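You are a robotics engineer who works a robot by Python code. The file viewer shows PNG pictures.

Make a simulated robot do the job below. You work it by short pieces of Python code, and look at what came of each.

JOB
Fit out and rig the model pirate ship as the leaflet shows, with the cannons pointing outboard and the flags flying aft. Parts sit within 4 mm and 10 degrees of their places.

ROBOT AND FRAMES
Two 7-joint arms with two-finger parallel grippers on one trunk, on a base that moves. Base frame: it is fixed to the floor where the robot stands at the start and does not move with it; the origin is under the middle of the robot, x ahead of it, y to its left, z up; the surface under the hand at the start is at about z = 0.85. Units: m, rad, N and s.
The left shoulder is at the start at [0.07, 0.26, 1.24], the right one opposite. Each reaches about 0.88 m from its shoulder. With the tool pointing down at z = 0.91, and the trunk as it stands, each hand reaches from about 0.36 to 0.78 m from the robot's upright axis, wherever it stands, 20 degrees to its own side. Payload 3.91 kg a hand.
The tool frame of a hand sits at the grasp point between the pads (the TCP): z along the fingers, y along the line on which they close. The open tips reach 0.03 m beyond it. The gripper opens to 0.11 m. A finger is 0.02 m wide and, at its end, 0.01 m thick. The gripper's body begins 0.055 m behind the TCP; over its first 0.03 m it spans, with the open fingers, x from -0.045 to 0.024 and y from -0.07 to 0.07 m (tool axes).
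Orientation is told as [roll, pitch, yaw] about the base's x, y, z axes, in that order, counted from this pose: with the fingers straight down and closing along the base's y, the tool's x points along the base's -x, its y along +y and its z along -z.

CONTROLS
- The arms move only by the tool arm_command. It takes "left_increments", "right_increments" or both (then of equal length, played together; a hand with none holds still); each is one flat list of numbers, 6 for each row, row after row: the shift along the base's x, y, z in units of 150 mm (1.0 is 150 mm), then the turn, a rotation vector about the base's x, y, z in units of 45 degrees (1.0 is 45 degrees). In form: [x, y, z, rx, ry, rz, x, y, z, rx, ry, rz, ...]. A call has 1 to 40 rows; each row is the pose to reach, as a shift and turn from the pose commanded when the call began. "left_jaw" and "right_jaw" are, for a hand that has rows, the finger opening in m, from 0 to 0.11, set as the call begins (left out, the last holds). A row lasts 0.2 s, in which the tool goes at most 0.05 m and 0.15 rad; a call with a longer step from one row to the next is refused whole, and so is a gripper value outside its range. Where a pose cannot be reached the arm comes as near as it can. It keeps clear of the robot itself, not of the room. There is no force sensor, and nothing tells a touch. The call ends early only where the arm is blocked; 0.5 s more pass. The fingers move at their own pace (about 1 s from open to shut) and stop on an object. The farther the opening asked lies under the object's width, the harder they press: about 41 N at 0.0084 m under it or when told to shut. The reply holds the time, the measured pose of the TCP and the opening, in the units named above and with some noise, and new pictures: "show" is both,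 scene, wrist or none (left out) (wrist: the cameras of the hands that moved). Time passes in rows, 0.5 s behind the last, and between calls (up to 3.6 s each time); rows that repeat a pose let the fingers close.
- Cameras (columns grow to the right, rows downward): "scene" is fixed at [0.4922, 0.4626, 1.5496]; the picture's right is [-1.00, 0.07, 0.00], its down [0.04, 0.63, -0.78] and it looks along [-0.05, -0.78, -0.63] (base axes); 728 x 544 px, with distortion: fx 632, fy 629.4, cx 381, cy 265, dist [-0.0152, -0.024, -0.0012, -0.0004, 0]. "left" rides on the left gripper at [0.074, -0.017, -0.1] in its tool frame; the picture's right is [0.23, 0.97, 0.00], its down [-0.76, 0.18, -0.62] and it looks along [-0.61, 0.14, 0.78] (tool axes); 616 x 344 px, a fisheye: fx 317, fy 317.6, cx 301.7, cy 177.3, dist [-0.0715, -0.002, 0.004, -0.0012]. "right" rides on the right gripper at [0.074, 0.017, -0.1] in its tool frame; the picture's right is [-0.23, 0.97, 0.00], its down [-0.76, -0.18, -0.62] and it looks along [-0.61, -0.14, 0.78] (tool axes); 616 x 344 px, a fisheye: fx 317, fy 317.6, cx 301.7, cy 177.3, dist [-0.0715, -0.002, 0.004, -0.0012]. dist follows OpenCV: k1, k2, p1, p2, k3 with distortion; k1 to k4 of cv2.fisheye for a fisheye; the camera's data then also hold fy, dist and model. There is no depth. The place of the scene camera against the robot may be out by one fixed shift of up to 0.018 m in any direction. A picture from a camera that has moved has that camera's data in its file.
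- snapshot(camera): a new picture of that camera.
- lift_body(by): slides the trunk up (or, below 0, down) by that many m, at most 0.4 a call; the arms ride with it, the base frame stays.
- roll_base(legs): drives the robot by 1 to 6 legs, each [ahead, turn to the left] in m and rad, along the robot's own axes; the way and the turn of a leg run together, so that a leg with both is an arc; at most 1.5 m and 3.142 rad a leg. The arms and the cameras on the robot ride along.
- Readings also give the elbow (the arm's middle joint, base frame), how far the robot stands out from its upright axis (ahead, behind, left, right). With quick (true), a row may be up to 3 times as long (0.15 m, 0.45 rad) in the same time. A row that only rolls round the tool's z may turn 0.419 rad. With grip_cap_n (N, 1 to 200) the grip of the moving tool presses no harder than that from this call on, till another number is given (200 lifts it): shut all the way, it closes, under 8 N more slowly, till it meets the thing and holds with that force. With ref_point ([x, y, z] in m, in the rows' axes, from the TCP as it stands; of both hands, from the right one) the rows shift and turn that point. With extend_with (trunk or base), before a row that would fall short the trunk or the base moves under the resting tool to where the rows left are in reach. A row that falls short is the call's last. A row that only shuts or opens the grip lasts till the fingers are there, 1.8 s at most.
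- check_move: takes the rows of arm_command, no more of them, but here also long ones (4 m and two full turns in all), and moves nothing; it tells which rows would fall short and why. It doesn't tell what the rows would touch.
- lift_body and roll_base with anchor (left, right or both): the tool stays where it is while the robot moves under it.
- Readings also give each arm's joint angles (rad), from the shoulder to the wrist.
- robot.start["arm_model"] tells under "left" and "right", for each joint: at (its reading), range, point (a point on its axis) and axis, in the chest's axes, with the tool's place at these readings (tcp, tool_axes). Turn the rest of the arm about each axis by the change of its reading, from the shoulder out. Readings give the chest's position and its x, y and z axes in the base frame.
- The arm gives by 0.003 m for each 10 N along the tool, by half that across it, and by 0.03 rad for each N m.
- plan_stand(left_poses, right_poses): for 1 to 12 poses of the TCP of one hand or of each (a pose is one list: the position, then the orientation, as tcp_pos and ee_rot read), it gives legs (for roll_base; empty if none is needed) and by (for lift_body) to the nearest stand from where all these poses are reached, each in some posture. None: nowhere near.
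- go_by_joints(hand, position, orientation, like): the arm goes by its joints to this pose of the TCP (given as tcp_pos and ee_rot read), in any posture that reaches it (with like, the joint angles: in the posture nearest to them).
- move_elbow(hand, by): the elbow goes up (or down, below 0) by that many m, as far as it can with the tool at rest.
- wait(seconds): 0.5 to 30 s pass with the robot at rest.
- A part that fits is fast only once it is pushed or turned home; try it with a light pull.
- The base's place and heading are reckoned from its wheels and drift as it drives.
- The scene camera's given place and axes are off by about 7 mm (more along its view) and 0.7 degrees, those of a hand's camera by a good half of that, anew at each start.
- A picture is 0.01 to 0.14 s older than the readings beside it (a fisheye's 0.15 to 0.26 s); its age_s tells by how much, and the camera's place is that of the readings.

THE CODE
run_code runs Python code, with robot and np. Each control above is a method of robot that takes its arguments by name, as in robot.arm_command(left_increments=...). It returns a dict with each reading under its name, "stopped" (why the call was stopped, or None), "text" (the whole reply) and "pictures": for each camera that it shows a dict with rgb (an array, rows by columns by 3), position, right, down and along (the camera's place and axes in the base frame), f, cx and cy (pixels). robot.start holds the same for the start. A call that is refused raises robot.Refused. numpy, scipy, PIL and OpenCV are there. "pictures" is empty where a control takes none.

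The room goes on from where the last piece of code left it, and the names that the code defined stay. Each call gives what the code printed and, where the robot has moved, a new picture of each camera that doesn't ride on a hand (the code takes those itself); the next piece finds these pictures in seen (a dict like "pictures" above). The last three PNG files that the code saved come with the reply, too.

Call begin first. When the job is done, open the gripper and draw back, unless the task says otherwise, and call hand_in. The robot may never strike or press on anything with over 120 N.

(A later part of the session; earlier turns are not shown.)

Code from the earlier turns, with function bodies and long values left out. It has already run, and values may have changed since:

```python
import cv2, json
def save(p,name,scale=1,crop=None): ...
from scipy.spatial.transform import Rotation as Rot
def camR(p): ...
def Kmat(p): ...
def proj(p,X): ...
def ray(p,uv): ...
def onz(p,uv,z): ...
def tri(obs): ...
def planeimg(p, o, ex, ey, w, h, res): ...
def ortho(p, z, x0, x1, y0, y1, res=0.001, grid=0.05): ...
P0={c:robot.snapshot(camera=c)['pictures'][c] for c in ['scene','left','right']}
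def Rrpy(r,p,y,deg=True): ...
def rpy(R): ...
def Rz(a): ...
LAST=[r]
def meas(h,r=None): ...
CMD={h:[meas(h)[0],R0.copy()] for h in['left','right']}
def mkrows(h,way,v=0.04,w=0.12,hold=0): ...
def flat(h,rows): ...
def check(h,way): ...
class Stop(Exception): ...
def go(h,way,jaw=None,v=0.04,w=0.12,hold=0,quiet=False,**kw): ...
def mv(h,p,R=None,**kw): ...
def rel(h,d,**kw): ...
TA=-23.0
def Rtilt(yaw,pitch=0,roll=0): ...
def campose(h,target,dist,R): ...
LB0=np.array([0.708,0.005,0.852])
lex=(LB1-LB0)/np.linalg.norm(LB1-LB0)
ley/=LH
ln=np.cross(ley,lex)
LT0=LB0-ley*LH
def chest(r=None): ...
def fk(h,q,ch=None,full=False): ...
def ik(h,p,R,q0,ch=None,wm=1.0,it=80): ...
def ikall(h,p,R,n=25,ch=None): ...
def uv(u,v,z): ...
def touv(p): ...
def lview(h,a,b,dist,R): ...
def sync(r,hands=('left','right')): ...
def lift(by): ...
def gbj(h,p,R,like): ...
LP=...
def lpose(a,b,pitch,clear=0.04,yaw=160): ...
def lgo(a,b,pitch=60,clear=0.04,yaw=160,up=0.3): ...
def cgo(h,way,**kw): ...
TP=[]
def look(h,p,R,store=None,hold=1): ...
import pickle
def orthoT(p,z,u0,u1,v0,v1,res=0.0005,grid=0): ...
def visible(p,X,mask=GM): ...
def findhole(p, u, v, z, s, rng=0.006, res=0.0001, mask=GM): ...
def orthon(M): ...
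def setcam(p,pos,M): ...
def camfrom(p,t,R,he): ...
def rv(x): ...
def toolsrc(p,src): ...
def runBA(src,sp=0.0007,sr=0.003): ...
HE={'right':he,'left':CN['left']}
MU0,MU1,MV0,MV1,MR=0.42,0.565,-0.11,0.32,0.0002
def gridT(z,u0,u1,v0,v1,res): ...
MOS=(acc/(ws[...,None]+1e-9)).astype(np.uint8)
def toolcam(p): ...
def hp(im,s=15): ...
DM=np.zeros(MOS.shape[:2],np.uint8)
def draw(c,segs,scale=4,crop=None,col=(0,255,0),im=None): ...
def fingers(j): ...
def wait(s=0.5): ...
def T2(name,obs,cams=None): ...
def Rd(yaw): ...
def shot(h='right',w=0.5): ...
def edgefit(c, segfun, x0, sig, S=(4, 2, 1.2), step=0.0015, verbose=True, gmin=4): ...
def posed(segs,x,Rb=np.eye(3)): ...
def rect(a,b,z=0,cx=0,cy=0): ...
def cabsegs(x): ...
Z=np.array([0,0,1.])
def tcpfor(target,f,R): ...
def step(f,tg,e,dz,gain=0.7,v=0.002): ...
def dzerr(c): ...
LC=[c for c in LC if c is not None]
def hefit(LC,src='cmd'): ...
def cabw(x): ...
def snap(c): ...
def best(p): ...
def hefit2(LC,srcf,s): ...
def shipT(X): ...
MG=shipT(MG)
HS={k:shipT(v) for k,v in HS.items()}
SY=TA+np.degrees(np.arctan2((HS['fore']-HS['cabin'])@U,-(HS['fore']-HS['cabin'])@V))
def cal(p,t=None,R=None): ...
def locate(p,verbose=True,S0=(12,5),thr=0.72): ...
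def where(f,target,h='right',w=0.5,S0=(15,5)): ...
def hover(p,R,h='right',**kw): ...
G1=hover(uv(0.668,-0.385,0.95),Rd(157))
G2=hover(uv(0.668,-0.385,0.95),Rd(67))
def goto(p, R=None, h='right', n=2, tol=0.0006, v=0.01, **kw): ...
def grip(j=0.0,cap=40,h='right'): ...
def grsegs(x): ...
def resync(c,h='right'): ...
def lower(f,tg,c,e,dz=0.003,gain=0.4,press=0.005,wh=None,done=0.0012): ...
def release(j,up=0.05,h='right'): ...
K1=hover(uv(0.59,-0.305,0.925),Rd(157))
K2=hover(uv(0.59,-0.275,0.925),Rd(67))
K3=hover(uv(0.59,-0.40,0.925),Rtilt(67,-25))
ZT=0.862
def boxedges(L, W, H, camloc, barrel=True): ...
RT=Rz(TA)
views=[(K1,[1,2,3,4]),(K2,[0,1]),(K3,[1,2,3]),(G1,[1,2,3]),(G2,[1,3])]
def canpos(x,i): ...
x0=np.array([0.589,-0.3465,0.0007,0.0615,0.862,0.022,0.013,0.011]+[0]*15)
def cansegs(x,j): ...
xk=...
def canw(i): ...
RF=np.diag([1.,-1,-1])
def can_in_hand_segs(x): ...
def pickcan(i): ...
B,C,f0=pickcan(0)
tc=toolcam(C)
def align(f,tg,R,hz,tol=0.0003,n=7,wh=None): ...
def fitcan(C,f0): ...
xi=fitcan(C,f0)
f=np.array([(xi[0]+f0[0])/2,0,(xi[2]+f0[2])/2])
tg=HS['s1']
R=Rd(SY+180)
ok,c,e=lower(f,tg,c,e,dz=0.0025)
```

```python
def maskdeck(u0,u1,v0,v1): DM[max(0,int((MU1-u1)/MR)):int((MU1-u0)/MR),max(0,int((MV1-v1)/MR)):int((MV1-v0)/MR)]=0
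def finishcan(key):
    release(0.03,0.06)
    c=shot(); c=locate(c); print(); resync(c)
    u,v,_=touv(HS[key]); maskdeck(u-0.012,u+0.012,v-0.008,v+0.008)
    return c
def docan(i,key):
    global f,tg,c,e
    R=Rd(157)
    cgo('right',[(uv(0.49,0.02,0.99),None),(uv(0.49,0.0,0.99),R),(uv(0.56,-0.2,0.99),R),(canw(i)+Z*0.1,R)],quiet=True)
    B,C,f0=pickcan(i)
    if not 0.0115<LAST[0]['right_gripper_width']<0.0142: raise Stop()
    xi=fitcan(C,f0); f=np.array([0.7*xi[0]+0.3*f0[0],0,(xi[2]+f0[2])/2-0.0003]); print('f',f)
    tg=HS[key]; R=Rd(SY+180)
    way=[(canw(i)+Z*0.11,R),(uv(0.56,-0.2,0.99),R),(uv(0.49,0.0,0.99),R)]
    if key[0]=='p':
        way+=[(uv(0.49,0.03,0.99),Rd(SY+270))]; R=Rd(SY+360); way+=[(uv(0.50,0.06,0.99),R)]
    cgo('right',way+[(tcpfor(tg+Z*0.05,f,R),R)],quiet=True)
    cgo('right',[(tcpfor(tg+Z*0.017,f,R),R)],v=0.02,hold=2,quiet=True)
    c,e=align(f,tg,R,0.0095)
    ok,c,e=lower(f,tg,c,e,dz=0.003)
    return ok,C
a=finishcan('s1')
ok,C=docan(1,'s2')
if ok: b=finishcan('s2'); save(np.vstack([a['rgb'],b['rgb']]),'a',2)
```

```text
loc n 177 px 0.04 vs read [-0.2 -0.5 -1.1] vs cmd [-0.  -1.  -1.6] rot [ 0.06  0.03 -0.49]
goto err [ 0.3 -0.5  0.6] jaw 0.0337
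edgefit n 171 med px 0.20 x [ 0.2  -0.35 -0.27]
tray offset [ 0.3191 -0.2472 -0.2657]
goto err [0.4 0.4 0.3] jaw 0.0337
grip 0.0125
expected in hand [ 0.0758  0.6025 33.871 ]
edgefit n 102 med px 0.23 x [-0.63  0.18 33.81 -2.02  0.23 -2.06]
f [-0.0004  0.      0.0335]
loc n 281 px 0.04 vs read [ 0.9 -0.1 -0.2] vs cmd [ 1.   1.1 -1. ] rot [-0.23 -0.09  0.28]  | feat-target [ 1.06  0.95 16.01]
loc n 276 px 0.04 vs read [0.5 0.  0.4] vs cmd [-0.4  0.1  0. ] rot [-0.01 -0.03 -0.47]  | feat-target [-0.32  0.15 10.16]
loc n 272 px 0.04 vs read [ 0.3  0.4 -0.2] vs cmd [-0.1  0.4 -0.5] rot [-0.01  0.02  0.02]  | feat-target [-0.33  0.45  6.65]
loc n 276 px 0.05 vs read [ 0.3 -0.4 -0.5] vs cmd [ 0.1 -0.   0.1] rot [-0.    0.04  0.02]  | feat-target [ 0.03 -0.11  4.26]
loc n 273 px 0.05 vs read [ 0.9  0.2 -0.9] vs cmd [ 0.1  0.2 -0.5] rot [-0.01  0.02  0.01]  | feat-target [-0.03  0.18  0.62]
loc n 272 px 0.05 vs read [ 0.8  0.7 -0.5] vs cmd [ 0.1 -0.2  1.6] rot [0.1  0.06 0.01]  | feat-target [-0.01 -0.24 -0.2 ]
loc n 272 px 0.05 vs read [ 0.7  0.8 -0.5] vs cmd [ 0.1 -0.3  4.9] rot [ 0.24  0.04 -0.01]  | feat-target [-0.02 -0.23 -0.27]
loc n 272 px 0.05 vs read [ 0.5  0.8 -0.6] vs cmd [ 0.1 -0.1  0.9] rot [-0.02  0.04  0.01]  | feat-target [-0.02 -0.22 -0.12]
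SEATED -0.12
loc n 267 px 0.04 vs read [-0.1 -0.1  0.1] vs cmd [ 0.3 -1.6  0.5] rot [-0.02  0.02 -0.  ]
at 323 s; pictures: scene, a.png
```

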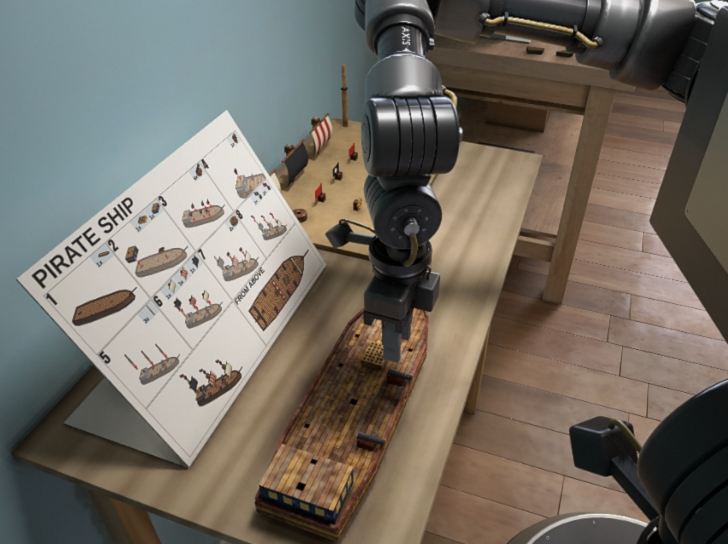

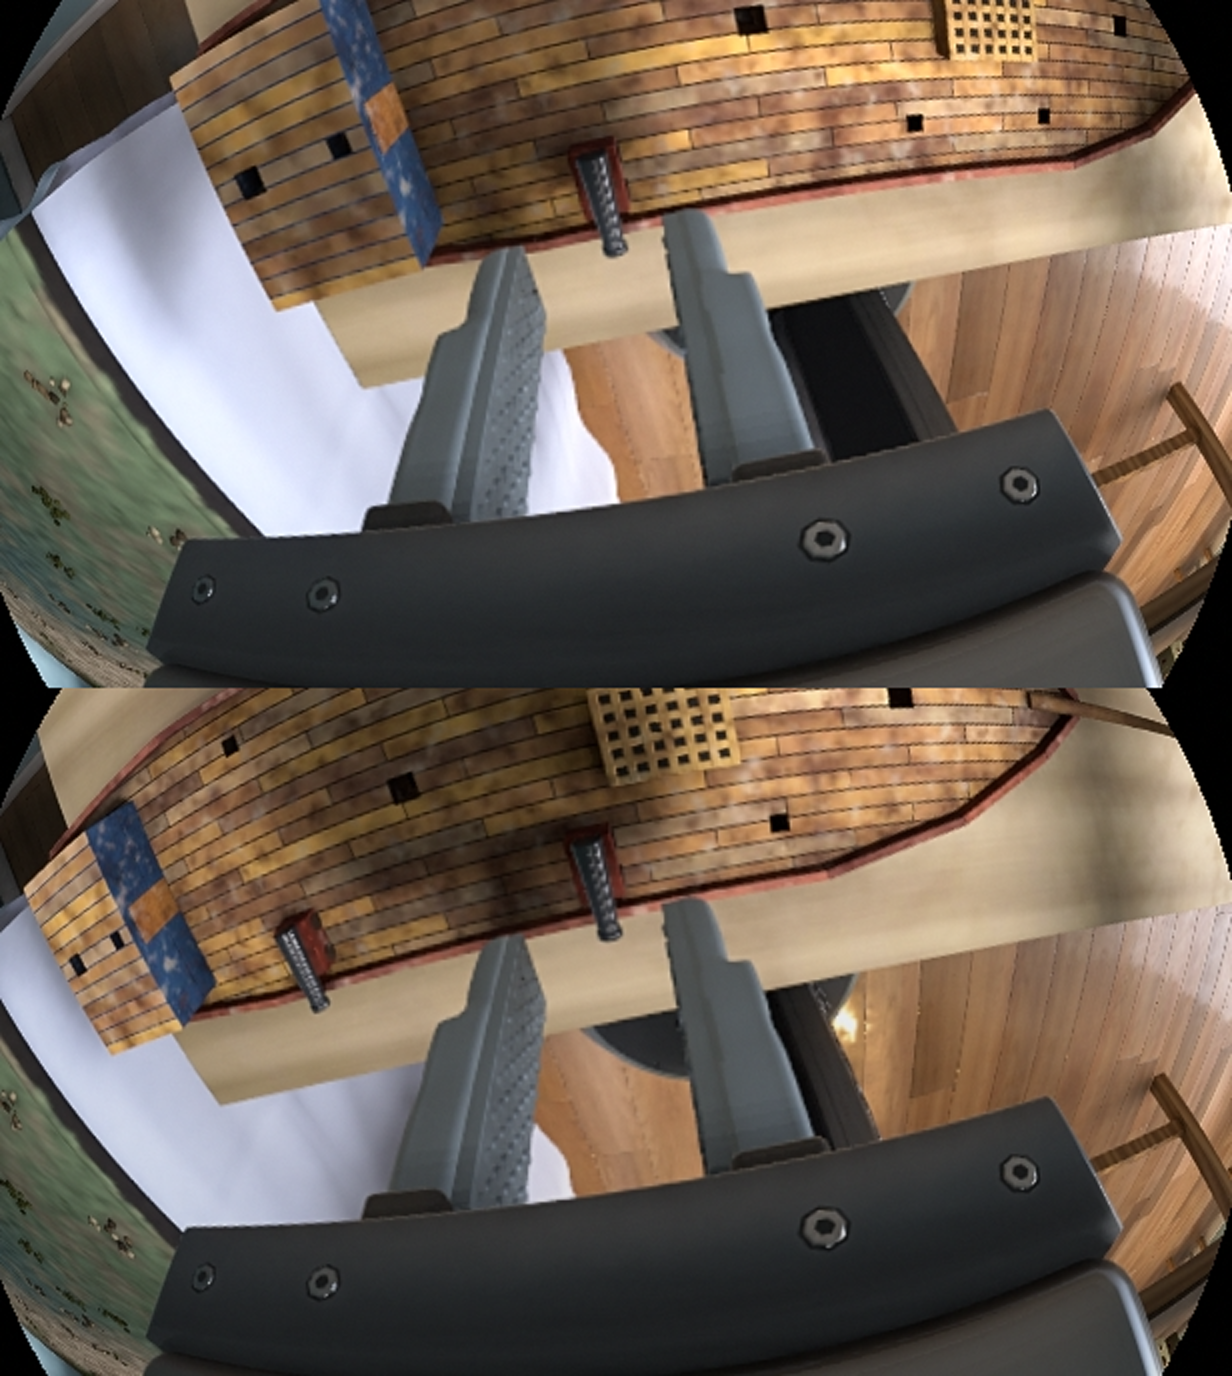

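```python
ok,C=docan(2,'s3')
if ok:
    a=finishcan('s3')
    ok,C=docan(3,'p1')
    if ok: b=finishcan('p1'); save(np.vstack([a['rgb'],b['rgb']]),'a',2)
print(LAST[0]['right_joint angles'])
```

```text
goto err [1.3 0.4 0.7] jaw 0.0338
edgefit n 170 med px 0.30 x [ 0.58  0.63 -0.05]
tray offset [ 0.2883  0.8045 -0.0544]
goto err [-0.2  0.2 -0.3] jaw 0.0338
grip 0.0128
expected in hand [ 0.2608 -0.1049 32.2547]
edgefit n 107 med px 0.24 x [ 0.14 -0.15 32.1  -1.1   0.99  4.17]
f [0.0002 0.     0.0319]
loc n 272 px 0.03 vs read [ 0.3  0.1 -0.5] vs cmd [-0.2 -0.6 -2.1] rot [ 0.02 -0.04  0.14]  | feat-target [-0.2  -0.55 14.89]
loc n 270 px 0.04 vs read [ 1.   0.3 -0.1] vs cmd [0.5 1.1 0. ] rot [ 0.   -0.01  0.  ]  | feat-target [ 0.5   1.05 10.08]
loc n 267 px 0.04 vs read [0.3 0.5 0.5] vs cmd [-0.1 -0.4  0.3] rot [-0.  0. -0.]  | feat-target [ 0.03 -0.05  9.95]
loc n 267 px 0.04 vs read [ 0.7  0.5 -0.5] vs cmd [ 0.6 -0.7  0.1] rot [-0. -0.  0.]  | feat-target [ 0.66 -0.69  7.07]
loc n 264 px 0.04 vs read [ 0.5 -0.  -0.2] vs cmd [0.5 0.2 0.9] rot [-0.02  0.03  0.02]  | feat-target [0.2  0.46 4.83]
loc n 256 px 0.04 vs read [ 1.2  0.4 -0.2] vs cmd [ 0.4 -0.1 -0.2] rot [-0.01  0.02 -0.  ]  | feat-target [ 0.04 -0.09  0.78]
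loc n 254 px 0.04 vs read [ 0.4  0.4 -0.7] vs cmd [ 0.4 -0.1  2.2] rot [ 0.11 -0.01  0.03]  | feat-target [0.03 0.06 0.13]
loc n 255 px 0.04 vs read [ 0.7  0.  -0.9] vs cmd [0.4 0.  5. ] rot [-0.03 -0.01  0.03]  | feat-target [0.04 0.09 0.13]
loc n 253 px 0.04 vs read [-0.  -0.2 -0.9] vs cmd [0.4 0.2 0.8] rot [-0.    0.01  0.02]  | feat-target [0.03 0.3  0.16]
SEATED 0.16
loc n 283 px 0.04 vs read [-0.6  0.1  0.7] vs cmd [0.1 0.6 0.9] rot [-0.04  0.01 -0.01]
goto err [-0.1  0.5 -0.1] jaw 0.0336
edgefit n 164 med px 0.21 x [-0.19 -0.32  0.53]
tray offset [-0.0478 -0.3711  0.5343]
goto err [-0.5  0.2 -0.2] jaw 0.0336
grip 0.0128
expected in hand [ 0.4955 -0.5407 33.2063]
edgefit n 102 med px 0.26 x [ 0.69 -0.1  32.99 -1.32  0.72  2.62]
f [0.0006 0.     0.0328]
loc n 266 px 0.06 vs read [ 1.1 -0.1 -0.8] vs cmd [-0.8  1.2 -2.3] rot [-0.14  0.08 -0.06]  | feat-target [-0.8   1.09 14.72]
loc n 257 px 0.06 vs read [ 0.2  0.2 -0.8] vs cmd [0.5 0.7 0.7] rot [ 0.   -0.02  0.01]  | feat-target [ 0.41  0.79 10.71]
loc n 251 px 0.06 vs read [ 0.3  0.7 -0.7] vs cmd [ 0.7 -0.2 -0.3] rot [-0.01 -0.   -0.01]  | feat-target [0.8  0.08 9.55]
loc n 255 px 0.06 vs read [ 0.8  0.4 -0.8] vs cmd [-0.6  0.9 -0.1] rot [-0.    0.    0.01]  | feat-target [-0.39  0.9   9.37]
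loc n 256 px 0.05 vs read [ 0.8  0.4 -0.3] vs cmd [0.4 0.2 0.6] rot [-0.   -0.01 -0.01]  | feat-target [ 0.31  0.42 10.05]
loc n 256 px 0.05 vs read [ 0.7  0.4 -0.3] vs cmd [0.1 0.3 0.4] rot [0.01 0.02 0.01]  | feat-target [ 0.22  0.42 10.06]
loc n 256 px 0.05 vs read [ 0.7  0.4 -0.3] vs cmd [0.2 0.3 0.4] rot [ 0.  0. -0.]  | feat-target [ 0.23  0.43 10.06]
loc n 251 px 0.05 vs read [0.3 0.5 0.2] vs cmd [-0.2 -1.6 -0.8] rot [-0.01 -0.   -0.  ]  | feat-target [-0.05 -1.34  6.21]
loc n 244 px 0.06 vs read [ 0.5  0.8 -0.6] vs cmd [-0.1 -0.8 -0.5] rot [ 0.01 -0.03  0.01]  | feat-target [ 0.06 -0.02  3.56]
loc n 238 px 0.05 vs read [ 0.6  0.5 -0.5] vs cmd [-0.  -0.5 -1.2] rot [ 0.01 -0.01  0.02]  | feat-target [ 0.09  0.32 -0.18]
loc n 238 px 0.06 vs read [ 0.6  0.3 -0.5] vs cmd [-0.1 -0.4  1.7] rot [ 0.07 -0.15 -0.05]  | feat-target [ 0.05  0.34 -0.2 ]
loc n 236 px 0.06 vs read [-0.3  0.6 -0.7] vs cmd [-0.2 -0.5  5. ] rot [ 0.21 -0.18 -0.04]  | feat-target [ 0.05  0.31 -0.22]
loc n 238 px 0.06 vs read [ 0.   0.2 -0.5] vs cmd [-0.1 -0.4  0.8] rot [ 0.07 -0.17 -0.05]  | feat-target [ 0.05  0.3  -0.19]
SEATED -0.19
loc n 282 px 0.05 vs read [ 0.1  0.7 -0.7] vs cmd [-1.8 -0.5 -1.1] rot [-0.05  0.22 -0.02]
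[1.85, -0.045, -2.138, 1.37, -1.049, 0.389, -2.873]
at 398 s; pictures: scene, a.png
```

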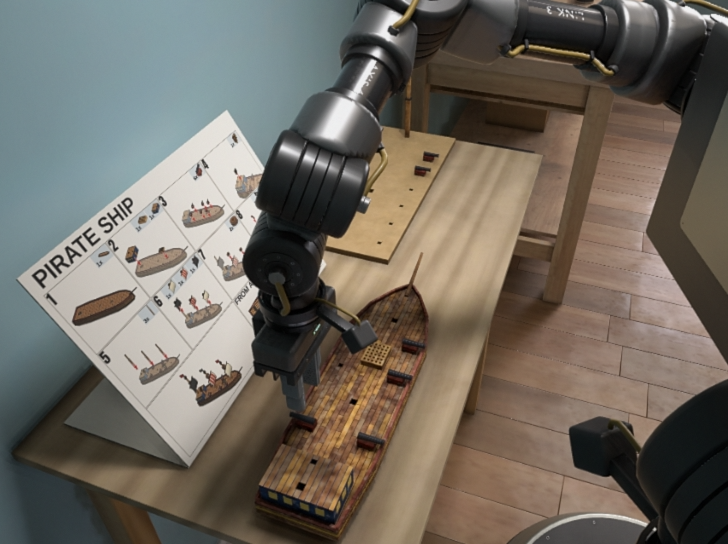

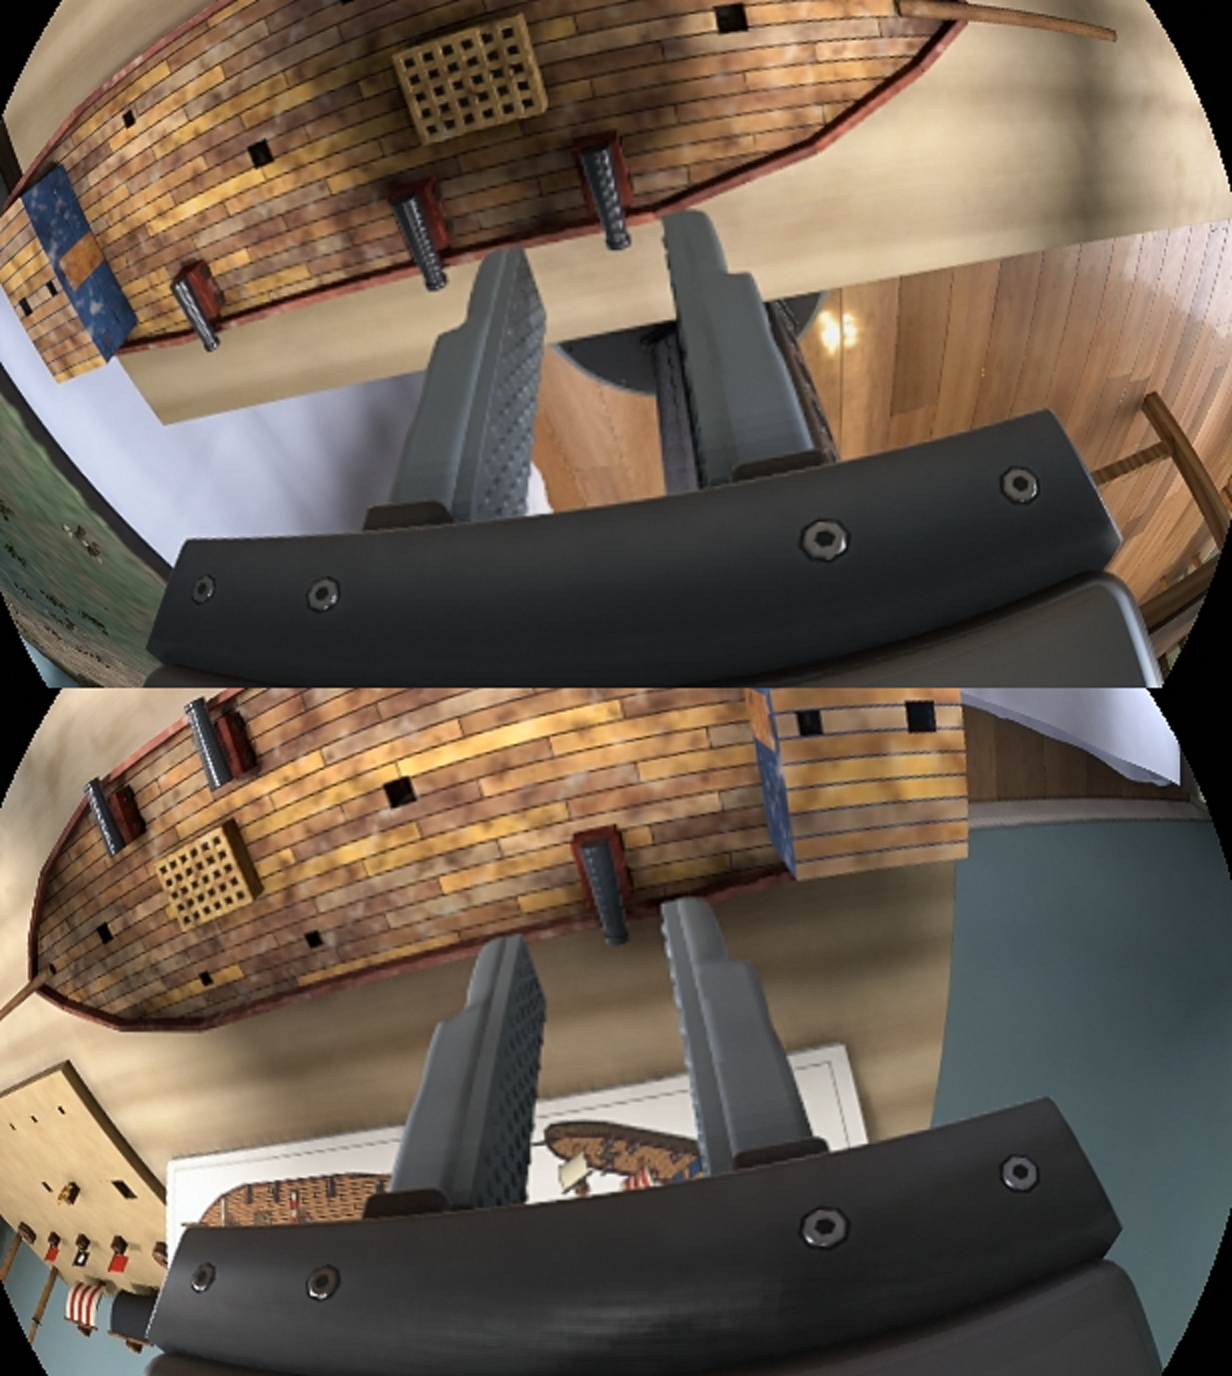

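```python
TC=[cal(p,*p['tcp']) for p in TP[:9]]+[cal(P0['right']|{'hand':'right'},*meas('right',robot.start)),P0['scene']]
T2('mast near base',[(1,(1063,210)),(4,(1146,352)),(9,(225,166)),(3,(838,98))])
T2('mast mid base',[(1,(1040,84)),(2,(1066,357)),(4,(1108,211)),(9,(233,244))])
T2('mast far base',[(2,(1046,235)),(4,(1062,90)),(9,(244,312))])
T2('mid top',[(2,(1222,326)),(9,(155,339))])
T2('far top',[(2,(1178,152)),(9,(179,413))])
T2('mid collar',[(1,(1128,67)),(2,(1153,340)),(4,(1196,137)),(9,(185,299))])
T2('near collar',[(1,(1155,221)),(2,(1165,493)),(3,(879,36)),(9,(168,215))])
```

```text
mast near base [ 0.669  -0.6159  0.8626] [[-0.8, -0.1], [1.0, 2.1], [-0.4, -0.1], [-2.0, -1.2]]
mast mid base [ 0.7451 -0.6137  0.8642] [[-1.6, -0.5], [-0.0, -0.9], [2.3, 1.6], [0.3, 0.3]]
mast far base [ 0.8189 -0.6127  0.866 ] [[-1.6, -0.9], [2.2, 1.6], [0.1, 0.6]]
mid top [ 0.7419 -0.6138  1.0091] [[-1.9, 1.1], [-1.2, 1.0]]
far top [ 0.817  -0.6139  1.0082] [[-1.3, 1.0], [-0.8, 0.7]]
mid collar [ 0.7443 -0.6143  0.9546] [[-1.1, -0.8], [-0.4, -1.0], [2.1, 3.2], [0.1, 1.0]]
near collar [ 0.6684 -0.616   0.9542] [[-0.1, 1.0], [-0.7, 0.4], [-0.4, -1.5], [-0.1, 0.1]]
at 398 s; pictures: none, as the robot has not moved
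```

```python
def unwind(): cgo('right',[(uv(0.50,0.08,0.99),None),(uv(0.49,0.04,0.99),Rd(247)),(uv(0.49,0.02,0.99),Rd(157))],quiet=True)
unwind()
ok,C=docan(4,'p2')
if ok:
    a=finishcan('p2'); unwind()
    ok,C=docan(5,'p3')
    if ok: b=finishcan('p3'); unwind(); save(np.vstack([a['rgb'],b['rgb']]),'a',2)
print(LAST[0]['right_joint angles'])
```

```text
goto err [ 0.1 -0.   0.7] jaw 0.0337
edgefit n 171 med px 0.26 x [ 0.25  0.67 -0.03]
tray offset [-0.036   0.715  -0.0263]
goto err [ 0.1 -0.6 -0.1] jaw 0.0337
grip 0.0128
expected in hand [-0.5687 -0.5507 32.5704]
edgefit n 106 med px 0.28 x [ 0.03 -0.07 32.37  2.12  0.79  3.11]
f [-0.0001  0.      0.0322]
loc n 223 px 0.06 vs read [ 0.1  0.4 -0.9] vs cmd [ 0.4 -0.9  0.8] rot [-0.04 -0.01 -0.16]  | feat-target [ 0.44 -0.89 17.79]
loc n 217 px 0.05 vs read [ 0.3  0.2 -0.9] vs cmd [-0.2  1.2 -0.7] rot [-0.01  0.02 -0.01]  | feat-target [-0.21  1.13  9.59]
loc n 220 px 0.05 vs read [ 0.   0.6 -0.6] vs cmd [-0.4 -0.6  0. ] rot [ 0.01  0.   -0.  ]  | feat-target [-0.52 -0.22  9.55]
loc n 218 px 0.06 vs read [ 0.3  0.2 -0.3] vs cmd [ 1.  -0.6 -0.1] rot [ 0.   -0.01  0.  ]  | feat-target [ 0.83 -0.7   9.37]
loc n 219 px 0.06 vs read [ 0.8  0.3 -0.8] vs cmd [-0.6  0.2 -0.3] rot [-0.    0.02  0.  ]  | feat-target [-0.37  0.03  9.14]
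loc n 219 px 0.06 vs read [ 0.8  0.4 -0.8] vs cmd [-0.2  0.  -0.2] rot [ 0.01 -0.   -0.  ]  | feat-target [-0.32  0.02  9.17]
loc n 218 px 0.05 vs read [ 0.6  0.5 -1.2] vs cmd [0.  0.3 0.4] rot [-0.01 -0.02 -0.01]  | feat-target [-0.15  0.3   6.54]
loc n 219 px 0.06 vs read [ 0.6  0.2 -0.8] vs cmd [0.2 0.4 0. ] rot [ 0.02 -0.14 -0.01]  | feat-target [0.18 0.3  3.22]
loc n 217 px 0.05 vs read [-0.   0.1 -0.1] vs cmd [0.4 0.6 0.8] rot [-0.02 -0.03  0.01]  | feat-target [0.22 0.37 0.96]
loc n 216 px 0.05 vs read [ 0.   1.1 -0.8] vs cmd [0.4 0.6 2.8] rot [ 0.09 -0.14 -0.03]  | feat-target [0.2 0.3 0. ]
loc n 216 px 0.06 vs read [ 0.4  0.8 -0.7] vs cmd [0.4 0.6 5. ] rot [ 0.11 -0.12 -0.04]  | feat-target [ 0.21  0.33 -0.03]
loc n 216 px 0.06 vs read [ 0.2  0.7 -0.8] vs cmd [0.4 0.7 0.9] rot [ 0.04 -0.14 -0.01]  | feat-target [0.2  0.32 0.05]
SEATED 0.05
loc n 216 px 0.05 vs read [-0.1  0.1  0.1] vs cmd [-0.6  1.2 -0.2] rot [-0.01 -0.15 -0.01]
goto err [-0.2 -0.7  0.3] jaw 0.0337
edgefit n 169 med px 0.27 x [ 0.24  0.5  -0.15]
tray offset [ 0.0248  0.557  -0.1476]
goto err [-0.1 -1.2  0.8] jaw 0.0337
grip 0.0126
expected in hand [ 0.462  -0.5509 33.3191]
edgefit n 93 med px 0.22 x [ 0.42 -0.11 33.11 -1.19  0.66  1.66]
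f [0.0004 0.     0.0329]
loc n 156 px 0.04 vs read [ 0.8  0.4 -0.2] vs cmd [1.4 2.6 0.8] rot [-0.02  0.04 -0.23]  | feat-target [ 1.33  2.55 17.83]
loc n 161 px 0.04 vs read [ 0.3 -0.2 -0.8] vs cmd [-0.1 -0.3  0.2] rot [ 0.01  0.09 -0.01]  | feat-target [ 0.01 -0.   10.57]
loc n 157 px 0.05 vs read [-0.1  0.2  0.4] vs cmd [ 0.5 -0.6 -0.2] rot [ 0.02 -0.04  0.01]  | feat-target [ 0.53 -0.56  7.41]
loc n 158 px 0.05 vs read [ 0.2  0.1 -0.1] vs cmd [ 0.4 -0.7 -0.4] rot [ 0.11 -0.03  0.03]  | feat-target [ 0.21 -0.4   4.13]
loc n 158 px 0.05 vs read [ 0.8  0.1 -0.4] vs cmd [ 0.3 -0.8  0.2] rot [ 0.06 -0.09 -0.  ]  | feat-target [ 0.05 -0.37  1.74]
loc n 158 px 0.05 vs read [ 1.2 -0.2 -0.2] vs cmd [ 0.3 -0.9  1.7] rot [-0.02 -0.1   0.  ]  | feat-target [ 0.06 -0.33  0.25]
loc n 158 px 0.04 vs read [ 0.3 -0.4 -0.2] vs cmd [ 0.3 -0.8  5. ] rot [-0.06 -0.18 -0.  ]  | feat-target [ 0.05 -0.31  0.21]
loc n 158 px 0.05 vs read [ 0.8 -0.7 -0.2] vs cmd [ 0.4 -0.8  0.9] rot [-0.    0.    0.02]  | feat-target [ 0.07 -0.25  0.29]
SEATED 0.29
loc n 153 px 0.03 vs read [-0.1  0.3  0.1] vs cmd [ 1.5 -1.5  1.1] rot [-0.01 -0.06  0.01]
[1.855, 0.419, -1.99, 2.054, -1.192, 0.091, 0.424]
at 500 s; pictures: scene, a.png
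```

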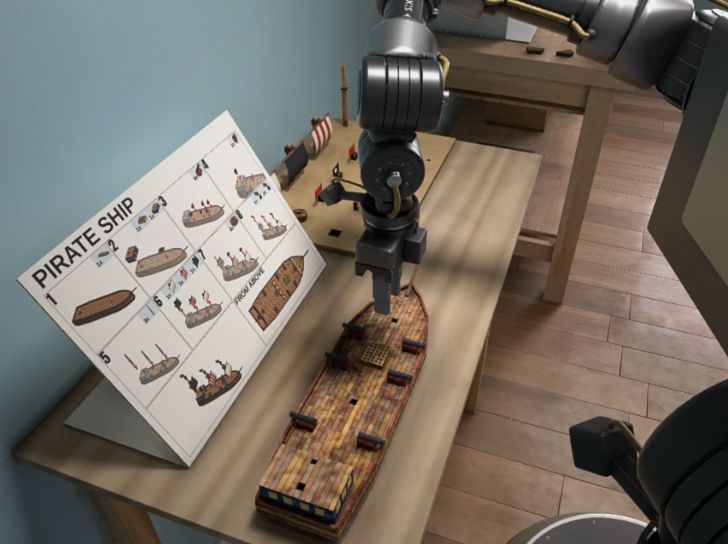

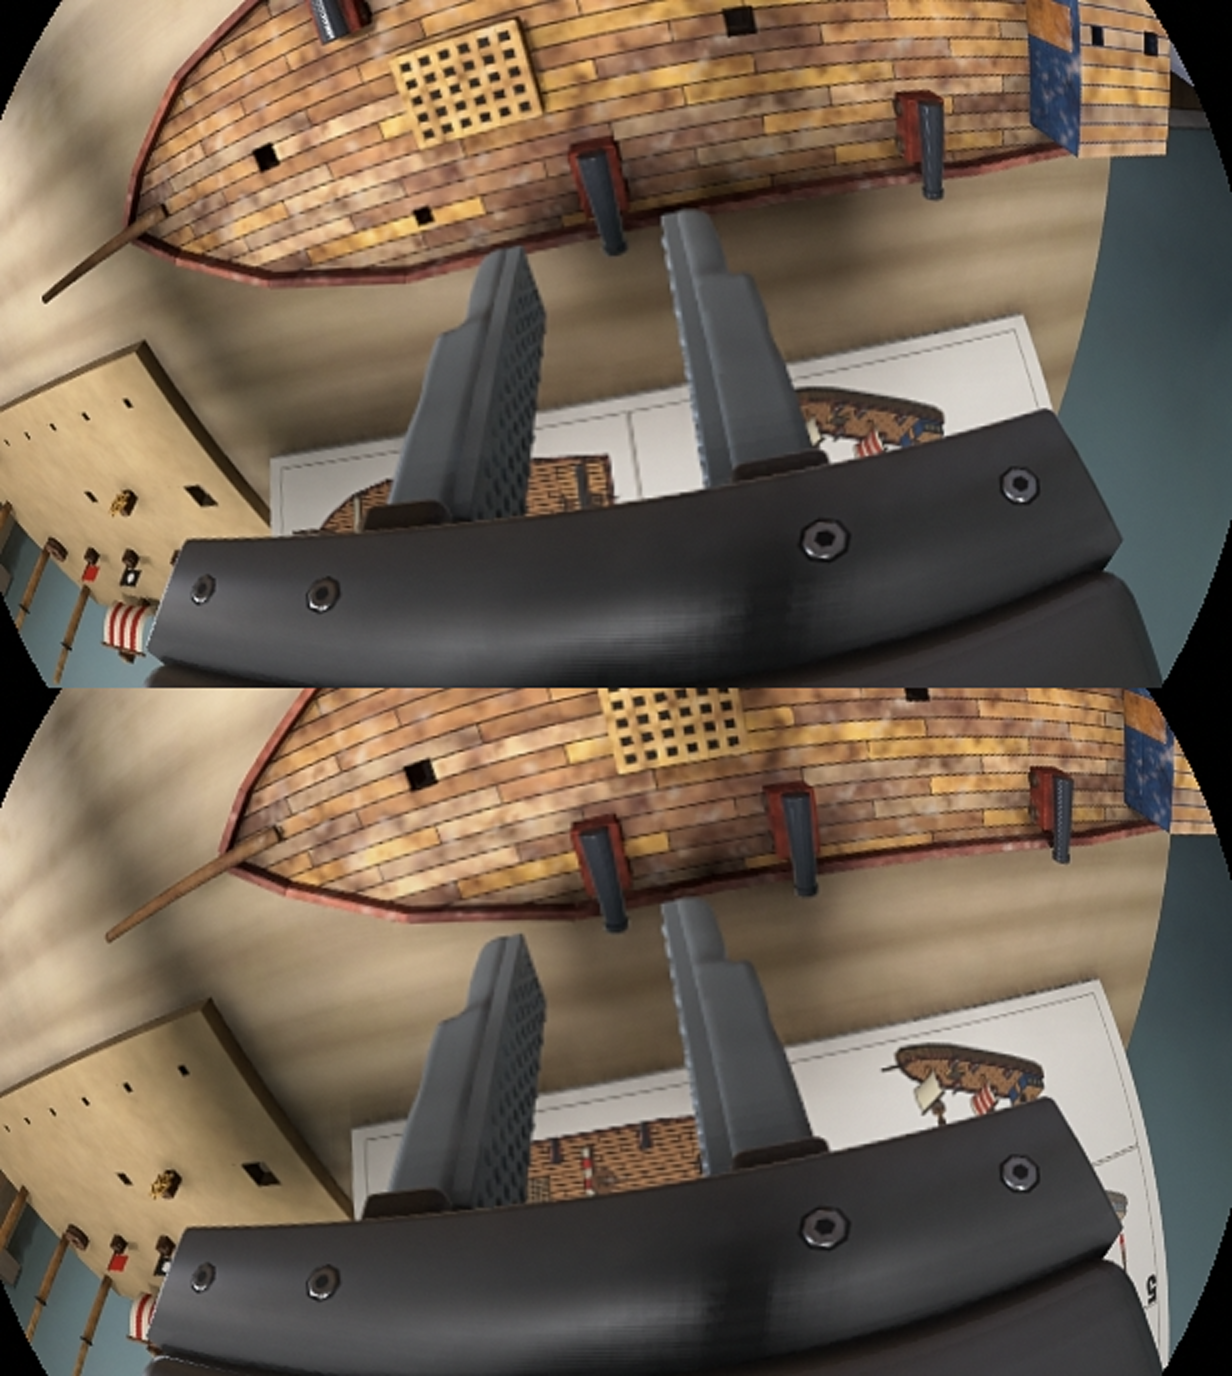

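```python
pickle.dump((HE,HS,MG,MOS,DM),open('model.pkl','wb'))
cgo('right',[(uv(0.56,0.0,1.05),Rtilt(160,45))],quiet=True)
def multi(a,b,pitch,up,w,h,clear=0.03,n=4,res=1/14000):
    ims=[]
    for k in range(n):
        R=Rtilt(160,pitch); c,M=HE['right']
        d=R@(M[2]*np.cos(up)-M[1]*np.sin(up)); T=LT0+lex*(a+0.004*(k%2))+ley*(b+0.003*(k//2))
        for dist in np.arange(0.14,0.4,0.002):
            tp=T-d*dist-R@c
            if min((tp+R@np.array([sx*0.01,sy*0.03,0.03])-LB0)@ln for sx in(-1,1) for sy in (-1,1))>clear: break
        assert tp[2]>0.955
        p=hover(tp,R); LP.append(p)
        ims.append(planeimg(p,LT0+lex*(a-w/2)+ley*(b-h/2),lex,ley,int(w/res),int(h/res),res).astype(np.float32))
    acc=ims[0].copy()
    for im in ims[1:]:
        W=np.eye(2,3,dtype=np.float32)
        try: _,W=cv2.findTransformECC(ims[0].mean(-1),im.mean(-1),W,cv2.MOTION_AFFINE,(3,100,1e-6),None,15)
        except Exception as ex: print('ecc fail')
        acc+=cv2.warpAffine(im,W,im.shape[1::-1],flags=cv2.INTER_CUBIC|cv2.WARP_INVERSE_MAP,borderMode=cv2.BORDER_REPLICATE)
    acc/=len(ims); acc=acc+0.8*(acc-cv2.GaussianBlur(acc,(0,0),8))
    return (255*(np.clip(acc,0,255)/255)**0.65).astype(np.uint8)
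save(multi(0.365,0.068,60,0.42,0.07,0.085),'a')
save(multi(0.25,0.255,48,0.3,0.07,0.05),'b')
```

```text
Traceback (most recent call last):
  File "code55", line 24, in <module>
    save(multi(0.25,0.255,48,0.3,0.07,0.05),'b')
         ~~~~~^^^^^^^^^^^^^^^^^^^^^^^^^^^^^
  File "code55", line 12, in multi
    assert tp[2]>0.955
           ^^^^^^^^^^^
AssertionError
at 509 s; pictures: scene, a.png
```

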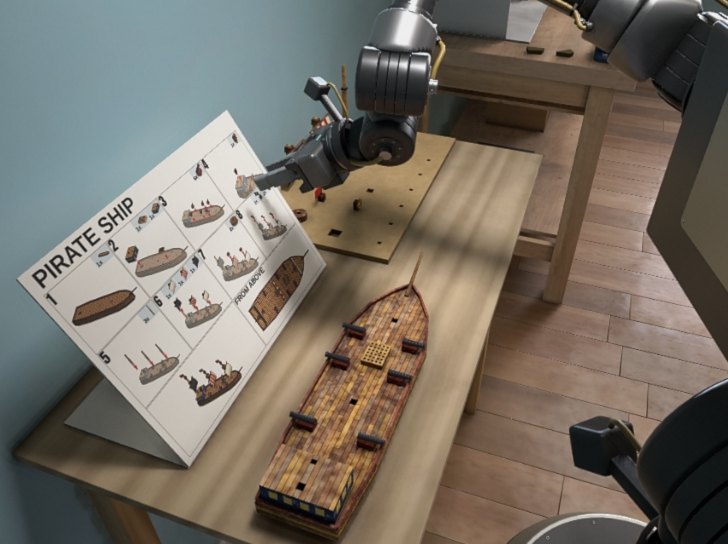

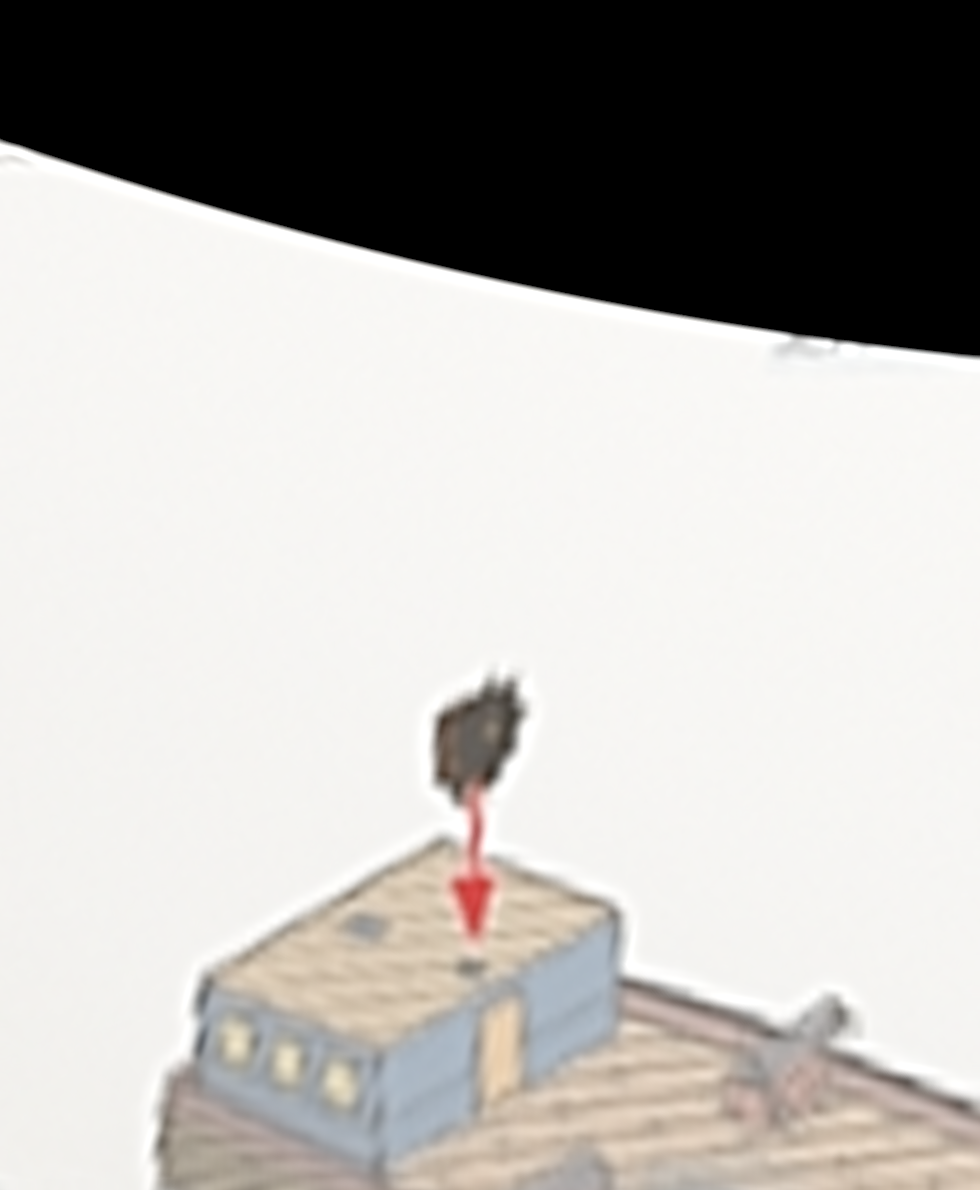

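```python
save(multi(0.383,0.038,60,0.35,0.04,0.04,res=1/20000),'a')
cgo('right',[(CMD['right'][0]+ln*0.03,None)],quiet=True)
save(multi(0.245,0.255,48,0.17,0.07,0.06,clear=0.035),'b')
cgo('right',[(uv(0.55,-0.02,1.03),Rtilt(160,30))],quiet=True)
```

```text
at 524 s; pictures: scene, a.png, b.png
```

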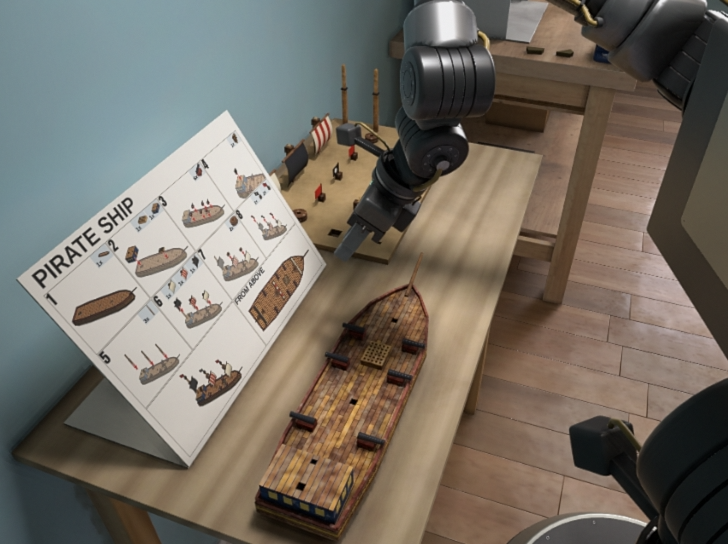

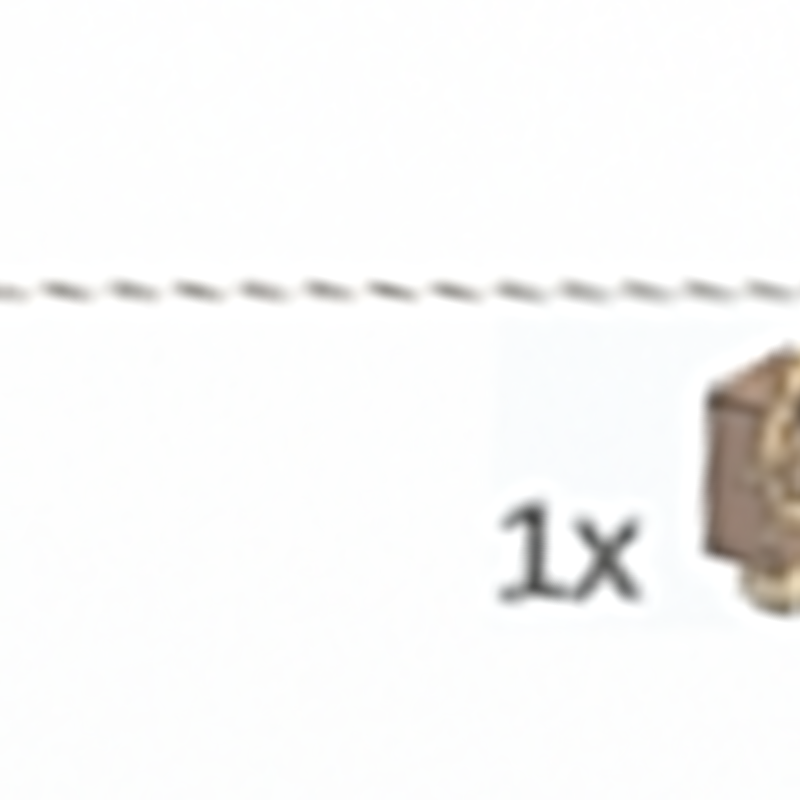

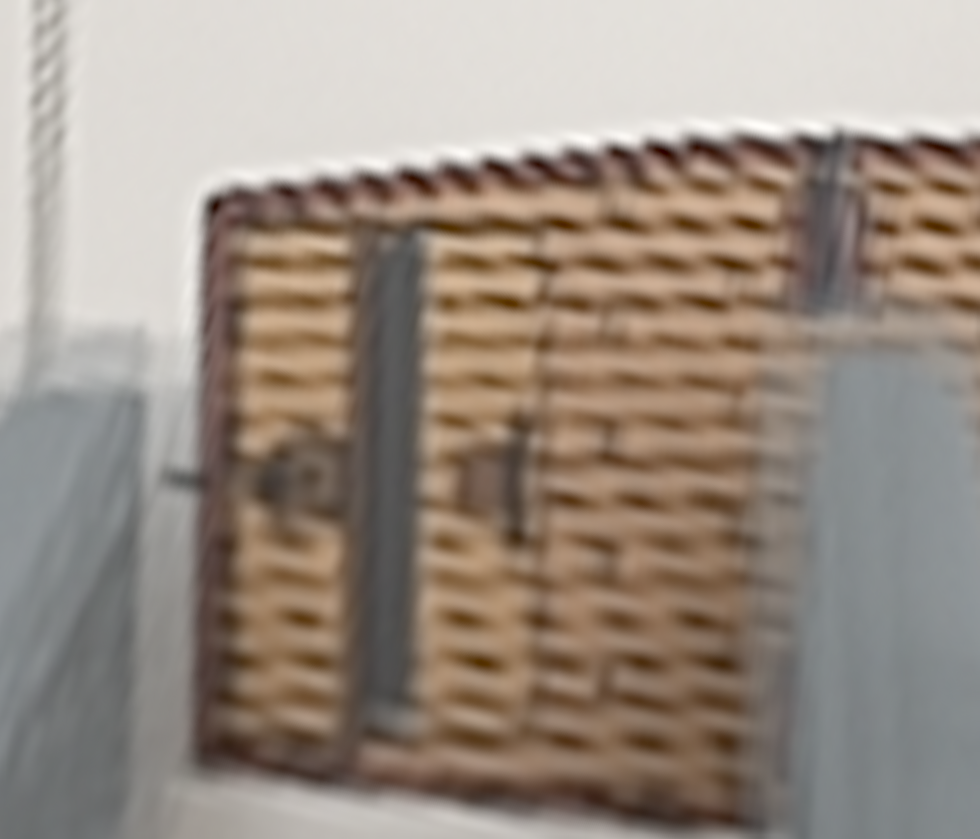

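```python
use=[locate(LC[i],S0=(20,5)) for i in(0,1,4,5,7)]; print()
def roofsegs(x):
    return posed(rect(0.056,0.088)+rect(x[8],x[8],0,x[6],0)+rect(x[9],x[9],0,x[7],0),np.r_[x[:3]+HS['cabin'],x[3:6]],Rd(SY+90))
xr=edgefit(use,lambda x,j:roofsegs(x),[0,0,0.032,0,0,0,-0.0145,0.0182,0.009,0.0065],[.002,.002,.001,.003,.003,.01,.002,.002,.001,.001],S=(3,1.5,1),step=0.0007)
xx=np.r_[xr[:3]+HS['cabin'],xr[3:6]]
HS['miz']=posed([xr[6],0,0],xx,Rd(SY+90)); HS['wheel']=posed([xr[7],0,0],xx,Rd(SY+90)); print(touv(HS['miz']),touv(HS['wheel']))
cgo('right',[(uv(0.56,-0.2,1.0),Rd(157)),(uv(0.64,-0.31,0.98),Rd(157))],quiet=True,jaw=0.06)
c=shot(); resync(c)
W1=hover(uv(0.668,-0.307,0.925),Rd(157))
W2=hover(uv(0.668,-0.307,0.925),Rd(67))
W3=hover(uv(0.668,-0.345,0.925),Rtilt(67,-25))
W4=hover(uv(0.66,-0.31,0.935),Rtilt(157,35))
def zoom(c,P,segs=[],hw=45,s=7):
    m=np.round(proj(c,P)).astype(int); x0=int(np.clip(m[0]-hw,0,616-2*hw)); y0=int(np.clip(m[1]-hw,0,344-2*hw))
    c=dict(c); c['rgb']=(255*(c['rgb']/255.)**0.7).astype(np.uint8)
    return draw(c,segs,s,(x0,y0,x0+2*hw,y0+2*hw))
P=uv(0.668,-0.307,0.874)
save(np.vstack([np.hstack([zoom(W1,P),zoom(W2,P)]),np.hstack([zoom(W3,P),zoom(W4,P)])]),'a')
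```

```text
loc n 53 px 0.03 vs read [ 0.  -1.1  1.7] vs cmd [ 0.4 -0.3 -1.4] rot [-0.04 -0.12  0.11]loc n 219 px 0.03 vs read [-0.7 -0.4  1.7] vs cmd [ 1.2 -0.6 -2.5] rot [-0.14 -0.14  0.19]loc n 106 px 0.03 vs read [0.2 0.1 1.8] vs cmd [-0.5 -0.1  0.6] rot [ 0.16  0.01 -0.13]loc n 191 px 0.03 vs read [-0.1 -0.3  1.9] vs cmd [-0.9 -0.2 -1.8] rot [ 0.36 -0.    0.13]loc n 246 px 0.04 vs read [ 0.2 -0.8  2.2] vs cmd [-2.2 -0.9 -2.7] rot [ 0.4  -0.09  0.2 ]
edgefit n 1885 med px 0.15 x [  0.04   0.39  32.19   0.48   0.66   2.58 -14.08  18.66   9.12   7.09]
[0.4909 0.2881 0.918 ] [0.491  0.2553 0.918 ]
at 539 s; pictures: scene, a.png
```

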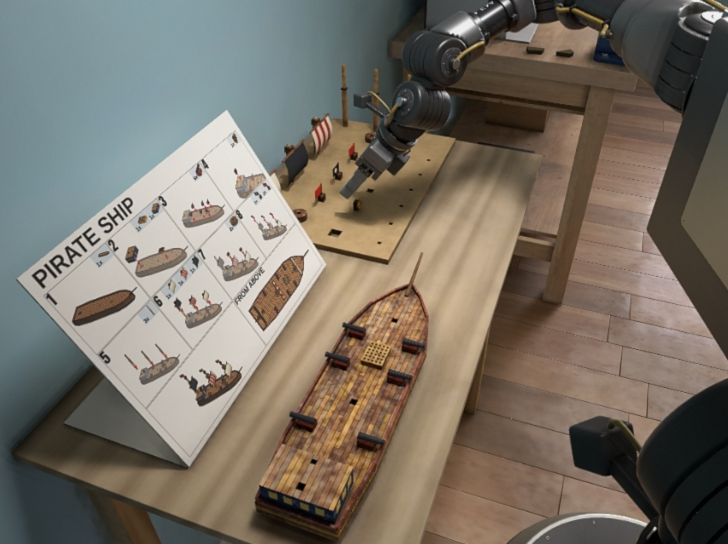

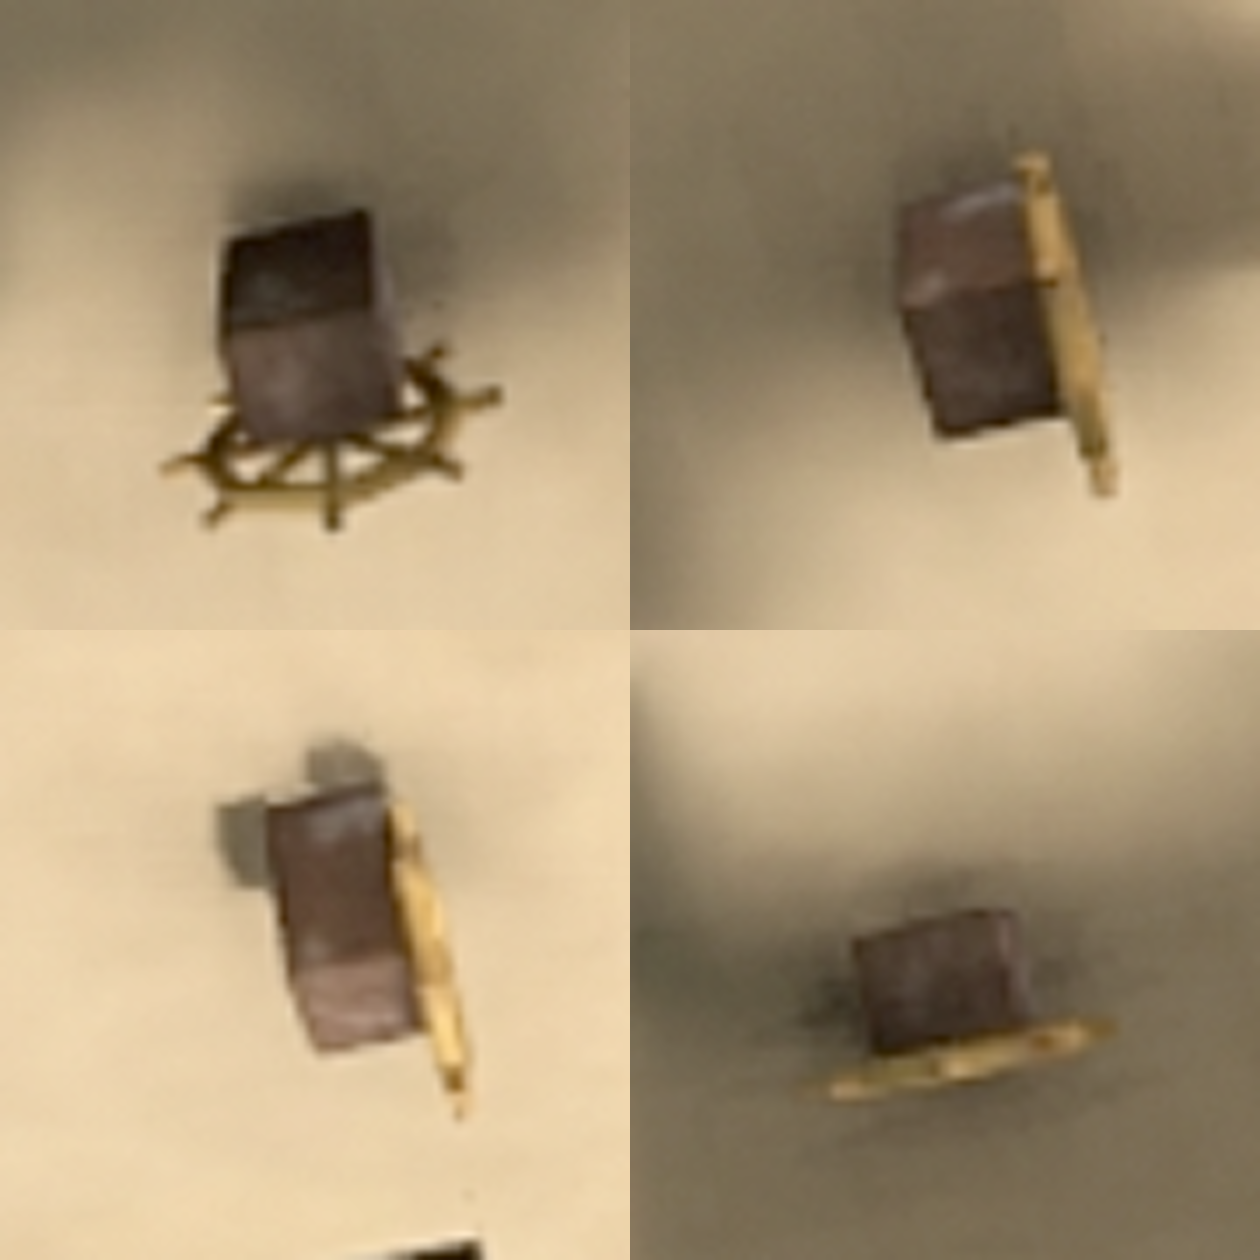

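```python
def fitbox(cams,P0_,dims,yaw=TA+0.7,sig=(.002,.002,.001,.002,.002,.003,.02),S=(4,2,1),extra=None,**kw):
    n=len(cams); x0=np.r_[0,0,0,dims,0,np.zeros(3*n)]
    def sg(x,j):
        loc=Rz(yaw).T@(cams[j]['position']-P0_)
        s=boxedges(dims[0],dims[1],dims[2],loc,barrel=False)
        s=np.array(s)*(x[3:6]/np.array(dims))
        return s@Rz(yaw+np.degrees(x[6])).T+P0_+x[:3]+x[7+3*j:10+3*j]
    x=edgefit(list(cams),sg,x0,list(sig)+[0.0004]*(3*n),S=S,step=0.0006,gmin=3,verbose=False,**kw)
    print('box',touv(P0_+x[:3]),'dims',x[3:6]*1000,'dyaw',np.degrees(x[6]),'view offs',np.round(x[7:]*1000,1))
    return P0_+x[:3],x,sg
Ws=[W1,W2,W3,W4]
Pw,xw,sg=fitbox(Ws,uv(0.6675,-0.3075,ZT),(0.009,0.011,0.016))
save(np.vstack([np.hstack([zoom(Ws[j],P,sg(xw,j)) for j in jj]) for jj in[(0,1),(2,3)]]),'a')
```

```text
box [ 0.6657 -0.3058  0.8619] dims [10.2217 11.721  17.7153] dyaw -1.8265764536719997 view offs [ 0.3 -0.1  0.5  0.1 -0.  -0.5 -0.   0.2  0.  -0.3  0.1  0. ]
at 539 s; pictures: a.png
```

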